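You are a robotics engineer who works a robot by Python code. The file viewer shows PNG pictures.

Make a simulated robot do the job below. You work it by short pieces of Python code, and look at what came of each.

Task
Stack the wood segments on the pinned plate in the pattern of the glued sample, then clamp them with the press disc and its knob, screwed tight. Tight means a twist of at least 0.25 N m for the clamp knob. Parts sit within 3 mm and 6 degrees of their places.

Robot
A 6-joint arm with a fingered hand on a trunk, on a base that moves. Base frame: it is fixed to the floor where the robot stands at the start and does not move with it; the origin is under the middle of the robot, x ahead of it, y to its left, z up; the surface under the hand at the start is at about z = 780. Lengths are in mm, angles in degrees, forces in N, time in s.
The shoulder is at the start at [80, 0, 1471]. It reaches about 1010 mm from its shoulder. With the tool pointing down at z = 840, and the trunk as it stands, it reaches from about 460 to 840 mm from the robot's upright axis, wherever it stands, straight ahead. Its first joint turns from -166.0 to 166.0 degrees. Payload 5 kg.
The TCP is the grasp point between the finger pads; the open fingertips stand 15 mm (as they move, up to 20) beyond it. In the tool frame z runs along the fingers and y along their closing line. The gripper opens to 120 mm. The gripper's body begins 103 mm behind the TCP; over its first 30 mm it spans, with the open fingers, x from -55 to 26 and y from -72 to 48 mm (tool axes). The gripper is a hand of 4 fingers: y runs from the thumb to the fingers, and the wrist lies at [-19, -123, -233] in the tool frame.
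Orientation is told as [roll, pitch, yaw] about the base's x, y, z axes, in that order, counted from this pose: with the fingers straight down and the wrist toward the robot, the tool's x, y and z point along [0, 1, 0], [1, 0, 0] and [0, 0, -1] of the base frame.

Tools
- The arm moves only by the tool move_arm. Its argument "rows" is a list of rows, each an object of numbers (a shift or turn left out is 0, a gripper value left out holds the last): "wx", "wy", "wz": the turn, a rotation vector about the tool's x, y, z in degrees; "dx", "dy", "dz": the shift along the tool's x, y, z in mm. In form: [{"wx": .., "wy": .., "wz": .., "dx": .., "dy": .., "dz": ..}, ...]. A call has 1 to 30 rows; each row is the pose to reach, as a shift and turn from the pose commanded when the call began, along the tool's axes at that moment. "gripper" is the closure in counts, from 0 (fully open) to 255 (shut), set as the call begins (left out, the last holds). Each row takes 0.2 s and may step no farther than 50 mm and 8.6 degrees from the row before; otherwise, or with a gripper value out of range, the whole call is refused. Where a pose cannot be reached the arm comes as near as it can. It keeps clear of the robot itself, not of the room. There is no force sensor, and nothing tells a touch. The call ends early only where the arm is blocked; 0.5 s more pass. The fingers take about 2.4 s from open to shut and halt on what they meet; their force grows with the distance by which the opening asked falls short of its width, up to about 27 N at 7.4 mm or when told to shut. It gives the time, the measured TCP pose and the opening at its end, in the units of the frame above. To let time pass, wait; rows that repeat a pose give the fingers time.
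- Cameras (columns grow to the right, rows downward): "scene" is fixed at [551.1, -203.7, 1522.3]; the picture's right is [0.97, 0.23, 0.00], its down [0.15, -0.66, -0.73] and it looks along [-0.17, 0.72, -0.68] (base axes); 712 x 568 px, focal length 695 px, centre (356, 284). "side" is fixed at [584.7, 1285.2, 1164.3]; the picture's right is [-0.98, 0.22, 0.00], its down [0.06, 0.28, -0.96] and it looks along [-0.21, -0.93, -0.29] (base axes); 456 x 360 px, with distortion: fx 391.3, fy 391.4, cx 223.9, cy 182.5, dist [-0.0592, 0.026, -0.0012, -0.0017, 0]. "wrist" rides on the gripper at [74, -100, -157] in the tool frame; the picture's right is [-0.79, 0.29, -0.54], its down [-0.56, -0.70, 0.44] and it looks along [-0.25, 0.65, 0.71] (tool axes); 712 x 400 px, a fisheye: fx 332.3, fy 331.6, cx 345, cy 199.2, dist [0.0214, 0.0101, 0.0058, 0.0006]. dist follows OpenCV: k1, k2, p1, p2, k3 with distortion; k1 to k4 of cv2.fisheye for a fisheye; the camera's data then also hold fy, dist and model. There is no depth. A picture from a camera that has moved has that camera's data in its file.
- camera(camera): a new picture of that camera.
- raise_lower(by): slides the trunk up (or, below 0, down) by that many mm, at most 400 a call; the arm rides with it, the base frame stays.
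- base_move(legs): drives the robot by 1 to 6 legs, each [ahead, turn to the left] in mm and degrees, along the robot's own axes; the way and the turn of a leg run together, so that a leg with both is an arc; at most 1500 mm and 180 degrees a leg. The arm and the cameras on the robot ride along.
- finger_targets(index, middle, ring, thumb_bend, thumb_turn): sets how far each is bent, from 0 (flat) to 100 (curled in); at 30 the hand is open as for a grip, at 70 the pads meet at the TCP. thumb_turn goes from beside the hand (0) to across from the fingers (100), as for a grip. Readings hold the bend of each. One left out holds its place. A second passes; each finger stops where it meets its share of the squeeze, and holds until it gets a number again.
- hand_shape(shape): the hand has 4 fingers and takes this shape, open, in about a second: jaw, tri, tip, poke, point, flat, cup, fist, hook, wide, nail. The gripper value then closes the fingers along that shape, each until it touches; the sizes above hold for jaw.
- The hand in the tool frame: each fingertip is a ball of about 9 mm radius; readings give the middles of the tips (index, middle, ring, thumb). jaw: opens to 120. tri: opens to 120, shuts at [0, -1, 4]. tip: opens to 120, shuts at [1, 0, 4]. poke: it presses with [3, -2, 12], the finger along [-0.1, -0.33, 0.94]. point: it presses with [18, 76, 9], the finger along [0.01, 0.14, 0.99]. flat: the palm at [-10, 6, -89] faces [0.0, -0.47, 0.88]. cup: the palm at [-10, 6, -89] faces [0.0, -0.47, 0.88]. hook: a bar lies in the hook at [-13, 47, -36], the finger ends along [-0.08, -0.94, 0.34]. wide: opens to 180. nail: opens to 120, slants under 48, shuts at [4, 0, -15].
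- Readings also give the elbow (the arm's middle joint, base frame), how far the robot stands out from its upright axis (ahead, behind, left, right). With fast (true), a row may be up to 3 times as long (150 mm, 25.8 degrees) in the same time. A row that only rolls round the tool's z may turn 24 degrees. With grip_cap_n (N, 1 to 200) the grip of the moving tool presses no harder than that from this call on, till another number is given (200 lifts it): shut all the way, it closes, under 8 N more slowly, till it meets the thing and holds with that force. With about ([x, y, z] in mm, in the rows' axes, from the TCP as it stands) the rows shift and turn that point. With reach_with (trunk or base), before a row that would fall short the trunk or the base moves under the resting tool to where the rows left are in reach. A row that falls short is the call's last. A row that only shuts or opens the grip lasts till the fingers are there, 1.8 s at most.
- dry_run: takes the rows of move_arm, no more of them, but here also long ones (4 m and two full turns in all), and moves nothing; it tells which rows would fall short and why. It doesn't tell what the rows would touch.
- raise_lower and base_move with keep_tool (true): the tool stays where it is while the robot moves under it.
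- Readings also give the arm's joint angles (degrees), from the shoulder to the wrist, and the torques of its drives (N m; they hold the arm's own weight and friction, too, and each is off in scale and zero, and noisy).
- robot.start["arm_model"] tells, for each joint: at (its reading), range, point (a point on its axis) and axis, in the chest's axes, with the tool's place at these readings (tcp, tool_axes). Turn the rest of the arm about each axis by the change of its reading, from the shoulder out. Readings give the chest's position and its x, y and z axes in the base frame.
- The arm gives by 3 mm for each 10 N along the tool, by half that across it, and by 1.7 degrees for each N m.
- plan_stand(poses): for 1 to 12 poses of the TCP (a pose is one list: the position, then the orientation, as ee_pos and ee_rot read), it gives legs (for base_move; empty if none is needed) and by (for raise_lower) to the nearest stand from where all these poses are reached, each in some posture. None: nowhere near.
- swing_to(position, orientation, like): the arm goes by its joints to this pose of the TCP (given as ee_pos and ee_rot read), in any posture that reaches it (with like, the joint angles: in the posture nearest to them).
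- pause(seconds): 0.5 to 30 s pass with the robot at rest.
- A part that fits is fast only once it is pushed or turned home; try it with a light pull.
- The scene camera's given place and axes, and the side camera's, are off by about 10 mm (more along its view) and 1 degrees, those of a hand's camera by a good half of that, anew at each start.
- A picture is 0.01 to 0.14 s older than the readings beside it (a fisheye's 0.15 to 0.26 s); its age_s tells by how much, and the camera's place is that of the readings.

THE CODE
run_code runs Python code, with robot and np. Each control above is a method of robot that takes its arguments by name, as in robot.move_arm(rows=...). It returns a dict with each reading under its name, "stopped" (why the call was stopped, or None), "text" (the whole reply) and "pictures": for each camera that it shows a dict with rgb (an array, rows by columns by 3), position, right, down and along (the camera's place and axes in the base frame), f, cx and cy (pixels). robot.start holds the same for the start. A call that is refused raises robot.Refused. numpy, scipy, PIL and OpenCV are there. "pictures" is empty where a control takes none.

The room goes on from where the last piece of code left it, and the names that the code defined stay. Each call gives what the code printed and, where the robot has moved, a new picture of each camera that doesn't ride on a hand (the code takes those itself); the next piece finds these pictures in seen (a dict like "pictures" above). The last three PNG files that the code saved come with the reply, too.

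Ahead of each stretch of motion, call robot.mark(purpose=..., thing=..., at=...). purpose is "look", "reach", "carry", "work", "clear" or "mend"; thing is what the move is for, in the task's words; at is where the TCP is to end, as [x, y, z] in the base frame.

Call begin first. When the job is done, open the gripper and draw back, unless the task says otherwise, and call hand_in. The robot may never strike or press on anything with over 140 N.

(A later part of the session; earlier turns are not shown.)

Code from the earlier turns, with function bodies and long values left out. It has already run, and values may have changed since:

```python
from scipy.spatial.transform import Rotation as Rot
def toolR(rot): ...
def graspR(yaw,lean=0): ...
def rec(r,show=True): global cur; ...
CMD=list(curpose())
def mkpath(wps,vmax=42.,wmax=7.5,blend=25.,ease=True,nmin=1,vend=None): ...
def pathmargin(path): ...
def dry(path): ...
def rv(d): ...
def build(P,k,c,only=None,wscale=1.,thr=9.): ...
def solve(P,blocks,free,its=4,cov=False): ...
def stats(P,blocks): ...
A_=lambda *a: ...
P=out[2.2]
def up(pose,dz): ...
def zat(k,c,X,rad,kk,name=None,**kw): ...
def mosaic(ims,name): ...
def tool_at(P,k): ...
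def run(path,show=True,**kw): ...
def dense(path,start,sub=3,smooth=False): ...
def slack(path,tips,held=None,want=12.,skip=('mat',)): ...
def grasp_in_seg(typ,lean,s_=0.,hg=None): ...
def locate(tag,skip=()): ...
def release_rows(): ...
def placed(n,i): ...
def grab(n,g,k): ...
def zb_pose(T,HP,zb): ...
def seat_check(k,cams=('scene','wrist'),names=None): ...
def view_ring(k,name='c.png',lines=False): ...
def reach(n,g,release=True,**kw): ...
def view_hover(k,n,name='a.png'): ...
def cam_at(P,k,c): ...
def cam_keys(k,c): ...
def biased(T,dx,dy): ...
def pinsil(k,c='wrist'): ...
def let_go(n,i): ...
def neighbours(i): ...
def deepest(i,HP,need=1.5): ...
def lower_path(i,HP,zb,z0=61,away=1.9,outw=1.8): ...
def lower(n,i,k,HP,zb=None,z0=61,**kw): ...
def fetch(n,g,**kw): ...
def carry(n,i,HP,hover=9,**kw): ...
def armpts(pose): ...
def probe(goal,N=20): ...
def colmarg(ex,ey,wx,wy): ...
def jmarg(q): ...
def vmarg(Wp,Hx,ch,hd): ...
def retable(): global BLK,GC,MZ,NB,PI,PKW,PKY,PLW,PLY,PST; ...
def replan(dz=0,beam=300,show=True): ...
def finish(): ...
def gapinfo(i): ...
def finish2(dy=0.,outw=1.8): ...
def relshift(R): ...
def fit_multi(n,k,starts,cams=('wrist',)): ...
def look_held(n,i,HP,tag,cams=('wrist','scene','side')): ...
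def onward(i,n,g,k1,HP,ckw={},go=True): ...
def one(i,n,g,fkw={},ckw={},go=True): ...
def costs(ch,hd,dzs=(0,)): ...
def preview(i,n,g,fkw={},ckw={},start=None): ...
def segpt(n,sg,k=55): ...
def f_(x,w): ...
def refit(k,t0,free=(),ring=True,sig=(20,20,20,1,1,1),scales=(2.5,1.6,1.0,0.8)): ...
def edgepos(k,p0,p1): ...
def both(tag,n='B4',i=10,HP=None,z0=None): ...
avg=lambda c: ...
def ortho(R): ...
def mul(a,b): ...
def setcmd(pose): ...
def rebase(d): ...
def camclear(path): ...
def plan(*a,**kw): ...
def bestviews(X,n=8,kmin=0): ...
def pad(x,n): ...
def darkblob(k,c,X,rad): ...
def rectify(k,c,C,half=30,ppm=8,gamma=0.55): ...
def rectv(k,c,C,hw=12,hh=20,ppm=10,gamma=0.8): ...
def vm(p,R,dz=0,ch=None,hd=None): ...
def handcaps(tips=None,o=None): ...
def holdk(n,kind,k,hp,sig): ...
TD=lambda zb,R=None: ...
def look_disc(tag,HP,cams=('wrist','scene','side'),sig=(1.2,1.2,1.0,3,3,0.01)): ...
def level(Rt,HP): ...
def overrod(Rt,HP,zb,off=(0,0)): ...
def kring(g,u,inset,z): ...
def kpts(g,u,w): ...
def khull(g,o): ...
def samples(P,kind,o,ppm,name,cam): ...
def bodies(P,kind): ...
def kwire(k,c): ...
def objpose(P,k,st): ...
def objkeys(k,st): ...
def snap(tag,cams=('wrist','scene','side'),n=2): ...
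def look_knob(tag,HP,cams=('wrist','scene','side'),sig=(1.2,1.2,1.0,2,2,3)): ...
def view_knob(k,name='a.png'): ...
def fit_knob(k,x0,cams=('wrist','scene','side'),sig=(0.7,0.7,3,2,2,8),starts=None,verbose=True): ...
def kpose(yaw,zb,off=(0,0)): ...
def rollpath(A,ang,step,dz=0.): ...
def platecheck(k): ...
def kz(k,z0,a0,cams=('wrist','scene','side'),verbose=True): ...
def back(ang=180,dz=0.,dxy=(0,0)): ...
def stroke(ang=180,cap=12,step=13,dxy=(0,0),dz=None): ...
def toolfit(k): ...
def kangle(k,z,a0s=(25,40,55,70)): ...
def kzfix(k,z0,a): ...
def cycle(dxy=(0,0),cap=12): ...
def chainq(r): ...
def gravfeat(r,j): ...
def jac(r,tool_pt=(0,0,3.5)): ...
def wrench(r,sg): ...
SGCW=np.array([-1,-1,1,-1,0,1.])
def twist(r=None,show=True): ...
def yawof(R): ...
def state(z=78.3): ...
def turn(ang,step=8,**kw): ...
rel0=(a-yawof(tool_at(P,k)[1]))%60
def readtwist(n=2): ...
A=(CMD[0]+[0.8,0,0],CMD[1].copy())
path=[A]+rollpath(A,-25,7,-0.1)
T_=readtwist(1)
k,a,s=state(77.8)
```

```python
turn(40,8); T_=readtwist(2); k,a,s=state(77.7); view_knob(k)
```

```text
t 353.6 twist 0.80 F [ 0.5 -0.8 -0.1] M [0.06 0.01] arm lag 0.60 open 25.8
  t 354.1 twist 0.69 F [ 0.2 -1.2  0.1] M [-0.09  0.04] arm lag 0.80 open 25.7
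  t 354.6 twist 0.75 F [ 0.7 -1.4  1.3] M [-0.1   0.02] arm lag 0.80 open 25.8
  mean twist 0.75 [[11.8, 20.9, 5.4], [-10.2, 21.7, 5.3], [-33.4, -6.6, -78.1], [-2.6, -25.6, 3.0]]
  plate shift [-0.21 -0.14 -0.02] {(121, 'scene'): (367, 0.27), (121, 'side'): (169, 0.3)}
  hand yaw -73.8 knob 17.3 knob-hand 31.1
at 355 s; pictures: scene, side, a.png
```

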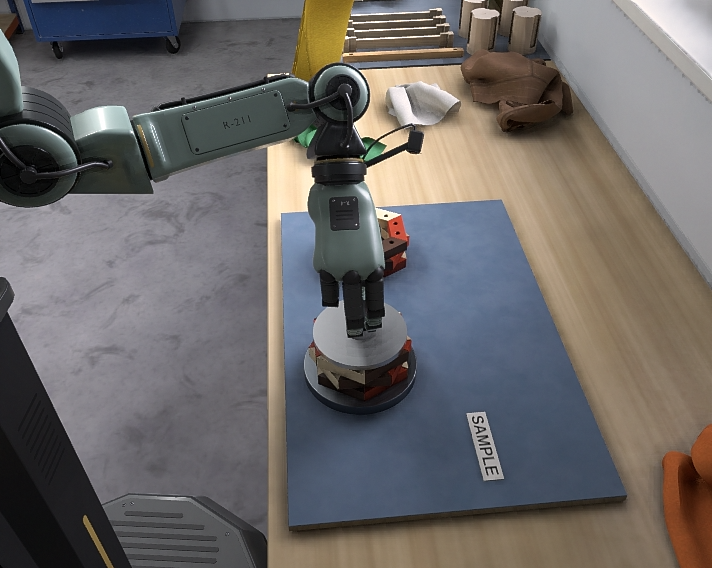

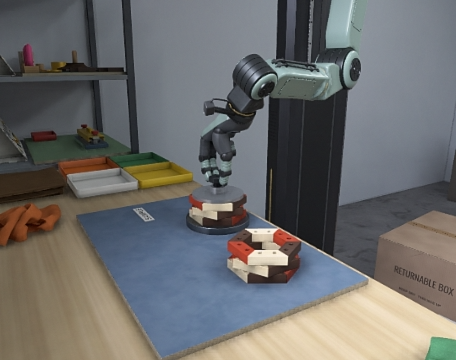

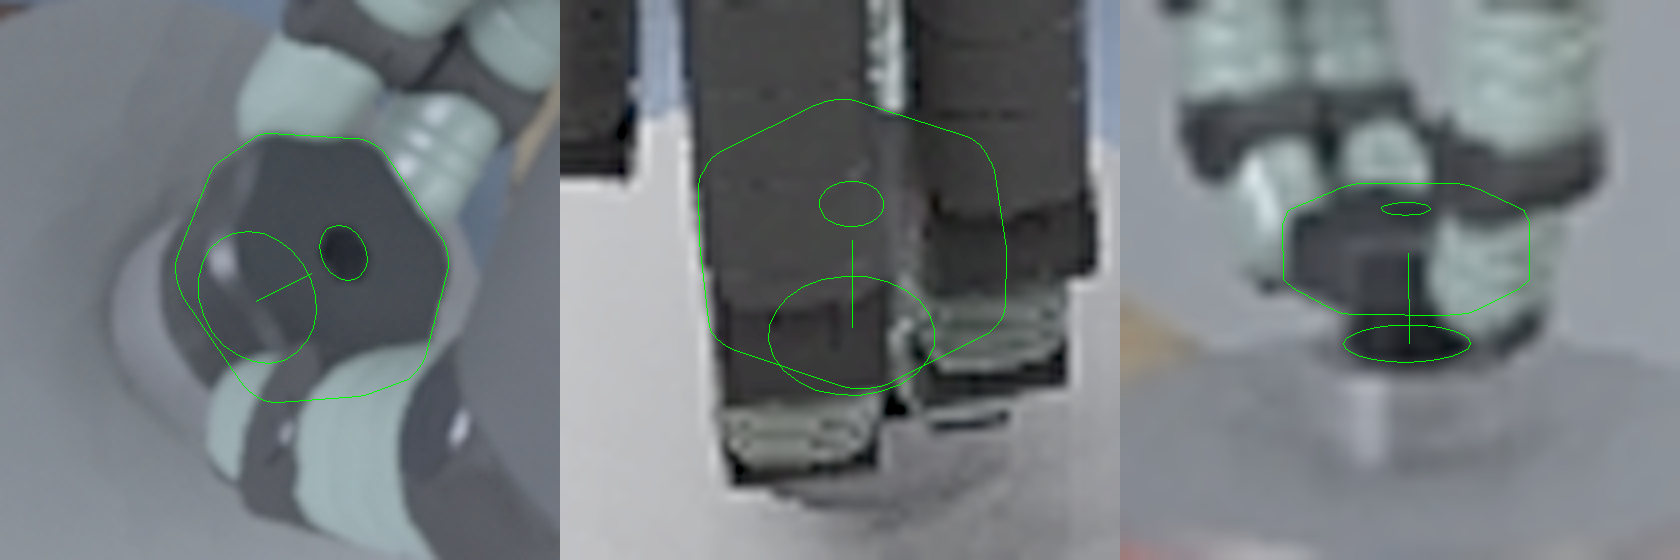

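```python
A=(CMD[0].copy(),CMD[1].copy()); E=(A[0]+[-70,70,110],graspR(-25,0))
path=[A]+mkpath([up(A,38),E],vmax=38,blend=25)
print(pathmargin(path).round(0),dry(path)[:30]); assert dry(path).startswith('every row')
robot.mark(purpose='clear',thing='clamp knob',at=E[0].round(0).tolist())
r=run(path,gripper=60); rec(robot.pause(seconds=0.5),False)
k=snap('final'); a=kangle(k,77.7); print('knob angle',a%60,'height',kzfix(k,77.7,a)); platecheck(k)
for ws in (1.5,.9):
    B=sum([build(P,k,c,only=['disc'],wscale=ws,thr=4) for c in ('scene','side','wrist')],[]); sd=solve(P,B,['Df'],3)
print('disc',P['Df'],sd['Df'],stats(P,B))
seat_check(k,cams=('scene','side','wrist'))
view_knob(k); view_ring(k)
c1=A_(*P['smp'][:2],P['zm'][0]+27)
mosaic([zat(k,'scene',c1,65,6,gamma=0.65,grid=0),zat(k,'side',c1,48,8,gamma=0.65,grid=0)],'b.png')
```

```text
[10.  9.  6.  7.  8.  9. 11. 13. 14. 15. 16.] every row is in reach
fingerti
t 359.2 at [ 340.7  478.2 1015.9] read err [ 2.02 -0.74  1.06] [-0.36  0.17 -0.1 ] open 90.1 tips [11.5, 55.2, 5.1] [-1.5, -56.2, 3.5] rows 11
knob angle 18.35916090317708 height [77.53, 77.83]
  plate shift [-0.16 -0.18 -0.09] {(122, 'scene'): (367, 0.26), (122, 'side'): (169, 0.26)}
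disc [-0.38 -0.12 53.92 -0.46 -0.29  0.  ] [0.18 0.22 0.21 0.23 0.33 0.01] {(122, 'scene'): (127, 0.17), (122, 'side'): (59, 0.25), (122, 'wrist'): (124, 0.34)}
  seat R5 [ 0.15 -0.07  0.39  0.46  0.55  0.31] sd z 1.2 {(122, 'side'): (11, 0.27), (122, 'wrist'): (41, 0.3)}
  seat C1 [ 0.02 -0.05 -0.33  0.39  0.06 -0.07] sd z 1.2 {(122, 'scene'): (2, 0.08), (122, 'side'): (2, 0.08)}
  seat B1 [-0.27 -0.23  0.   -0.5  -0.75 -0.52] sd z 1.1 {(122, 'side'): (11, 0.3), (122, 'wrist'): (11, 0.51)}
  seat B2 [ 0.06 -0.14 -0.24 -0.16 -0.35 -1.21] sd z 1.1 {(122, 'scene'): (32, 0.12)}
  seat C3 [ 0.28 -0.    0.55 -0.08  0.27  0.33] sd z 0.6 {(122, 'scene'): (6, 0.12), (122, 'side'): (10, 0.06), (122, 'wrist'): (3, 0.24)}
  seat R2 [ 0.09  0.22  1.53 -0.23  0.67 -0.19] sd z 1.2 {(122, 'scene'): (31, 0.58), (122, 'side'): (1, 0.1)}
  seat R4 [ 0.23  0.05 -0.11 -0.   -0.02  0.03] sd z 0.8 {(122, 'scene'): (5, 0.1), (122, 'side'): (1, 0.16), (122, 'wrist'): (26, 0.18)}
  seat B6 [-0.1  -0.31 -0.4  -1.06 -1.25  0.04] sd z 0.9 {(122, 'side'): (15, 0.46), (122, 'wrist'): (32, 0.29)}
  seat C5 [ 0.24  0.14  0.33 -0.21  0.5  -0.24] sd z 0.4 {(122, 'scene'): (3, 0.09), (122, 'side'): (18, 0.23), (122, 'wrist'): (10, 0.05)}
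  seat C6 [-0.12 -0.09 -0.61 -0.39 -0.46 -0.17] sd z 0.6 {(122, 'scene'): (34, 0.09), (122, 'wrist'): (6, 0.04)}
  seat R3 [0.27 0.11 0.71 0.39 0.42 0.03] sd z 1.2 {(122, 'scene'): (20, 0.22), (122, 'side'): (2, 0.65)}
  seat B4 [ 0.06  0.34 -0.01 -0.38 -0.5   0.07] sd z 1.2 {(122, 'scene'): (28, 0.31)}
  seat C4 [ 0.24 -0.42 -0.68 -0.27 -0.37 -0.38] sd z 0.8 {(122, 'scene'): (46, 0.16), (122, 'wrist'): (2, 0.54)}
  seat R1 [-0.09  0.1   0.   -0.12 -0.24  0.22] sd z 1.0 {(122, 'scene'): (2, 0.16), (122, 'side'): (1, 0.01), (122, 'wrist'): (3, 0.24)}
  seat B3 [ 0.25  0.1   0.   -0.5  -1.07 -0.32] sd z 0.8 {(122, 'scene'): (34, 0.28), (122, 'side'): (2, 0.23), (122, 'wrist'): (1, 0.24)}
  seat B5 [ 0.24  0.07 -0.24  0.49 -0.4  -0.83] sd z 0.7 {(122, 'scene'): (3, 0.41), (122, 'side'): (12, 0.26), (122, 'wrist'): (42, 0.25)}
  seat R6 [-0.26  0.08 -0.27 -0.23 -0.61 -0.03] sd z 0.8 {(122, 'scene'): (8, 0.44), (122, 'side'): (7, 0.28), (122, 'wrist'): (8, 0.12)}
  seat C2 [ 0.2   0.3  -0.3  -0.44 -1.26 -0.13] sd z 0.4 {(122, 'scene'): (1, 0.25), (122, 'side'): (22, 0.22), (122, 'wrist'): (48, 0.19)}
at 360 s; pictures: scene, side, a.png, c.png, b.png
```

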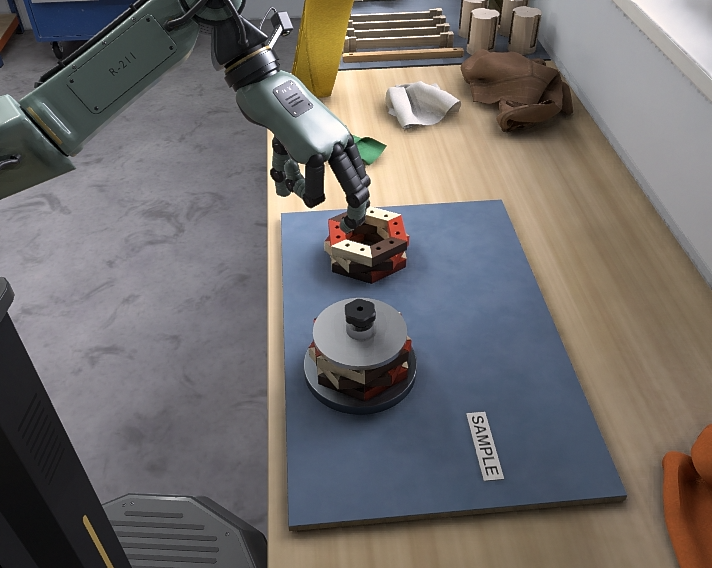

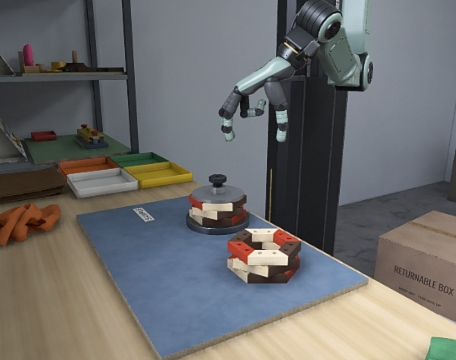

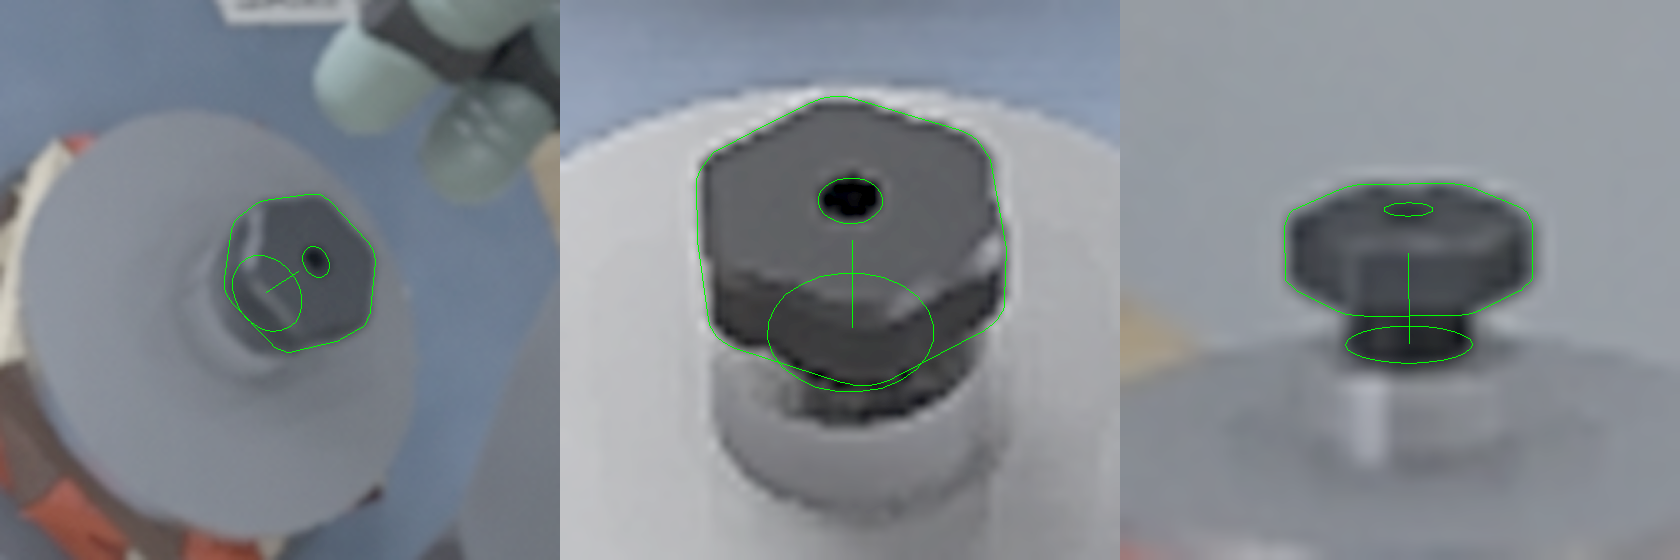

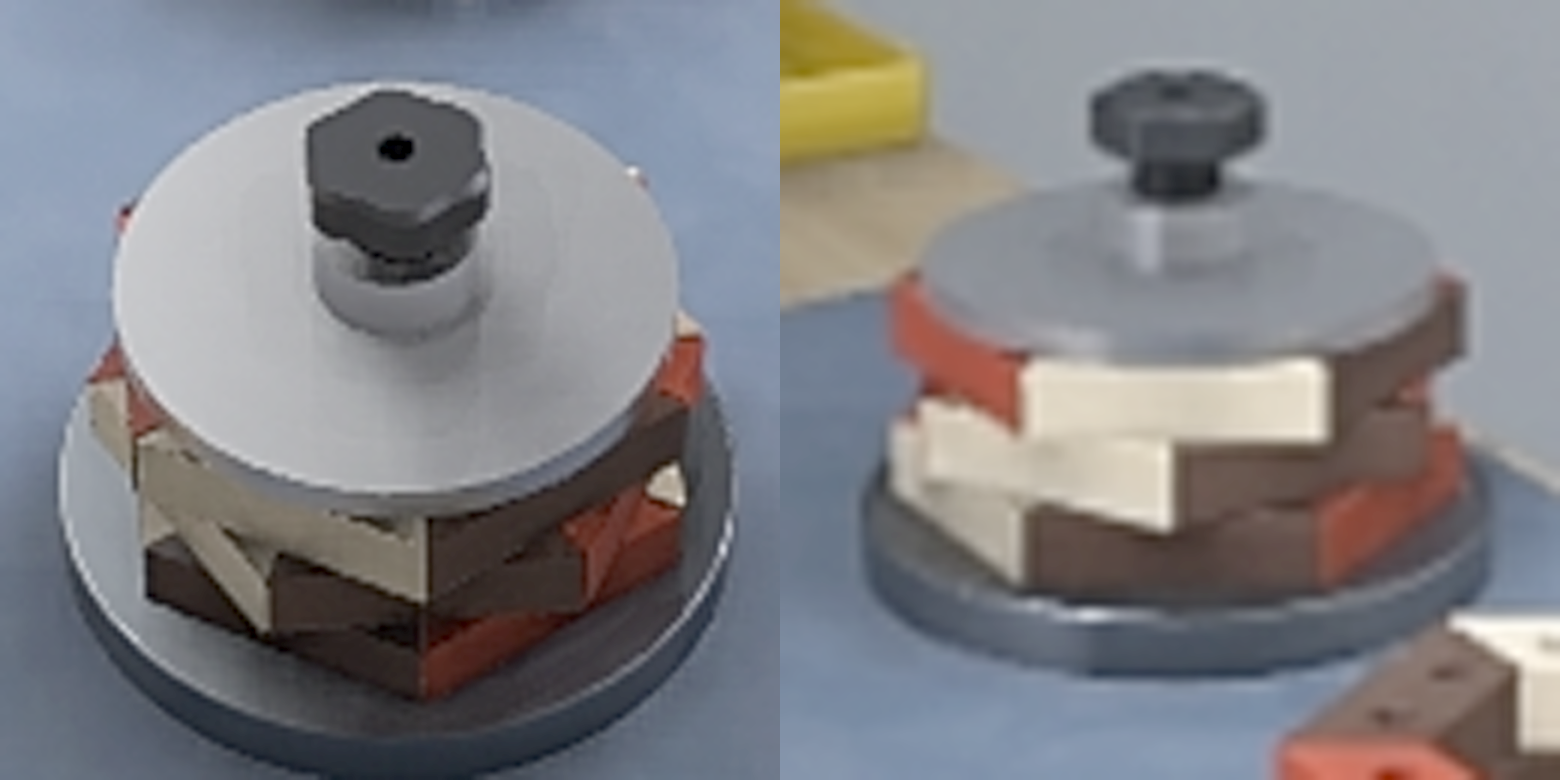

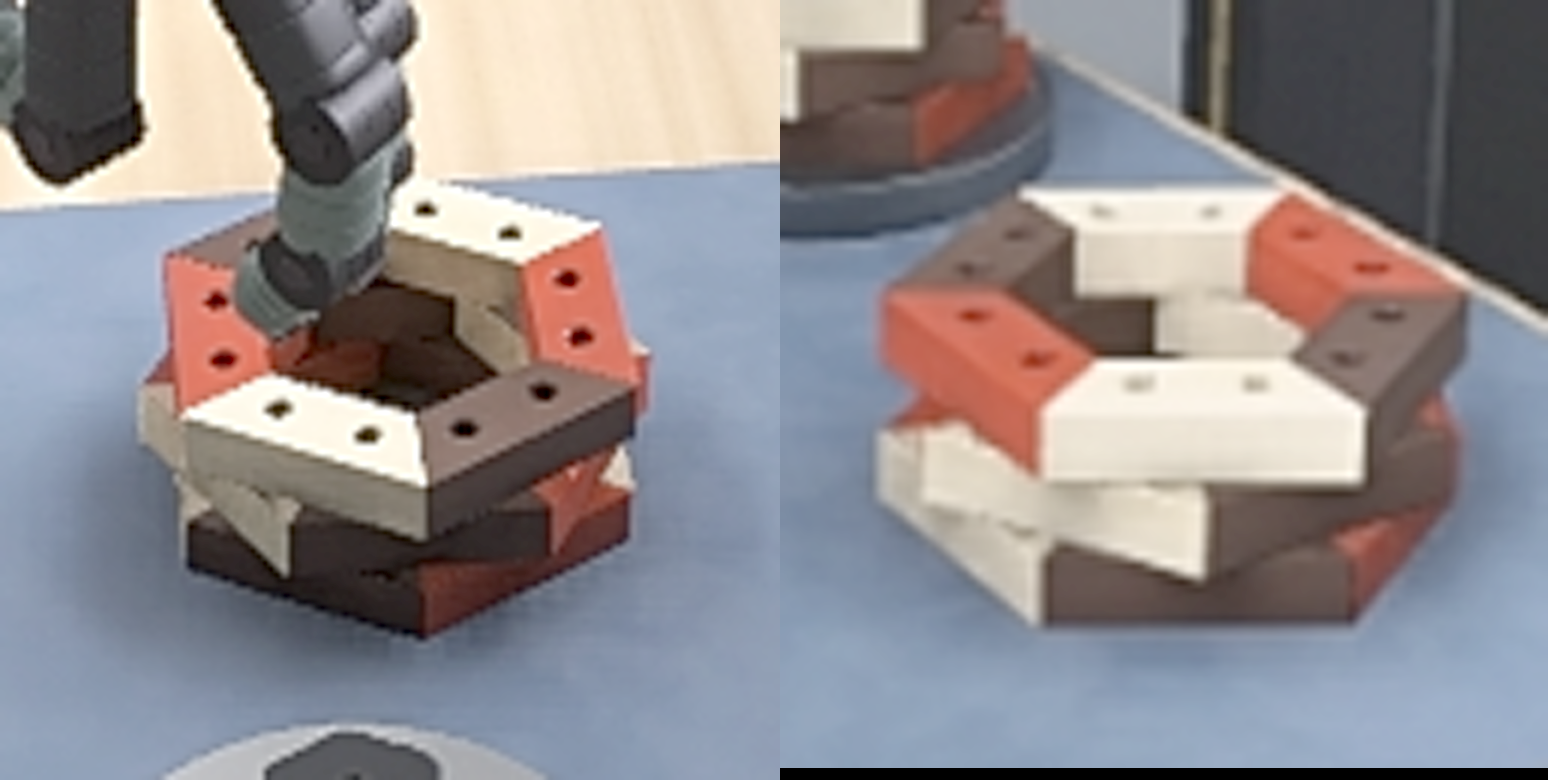

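Request:
hand_in()

```text
Handed in.
```

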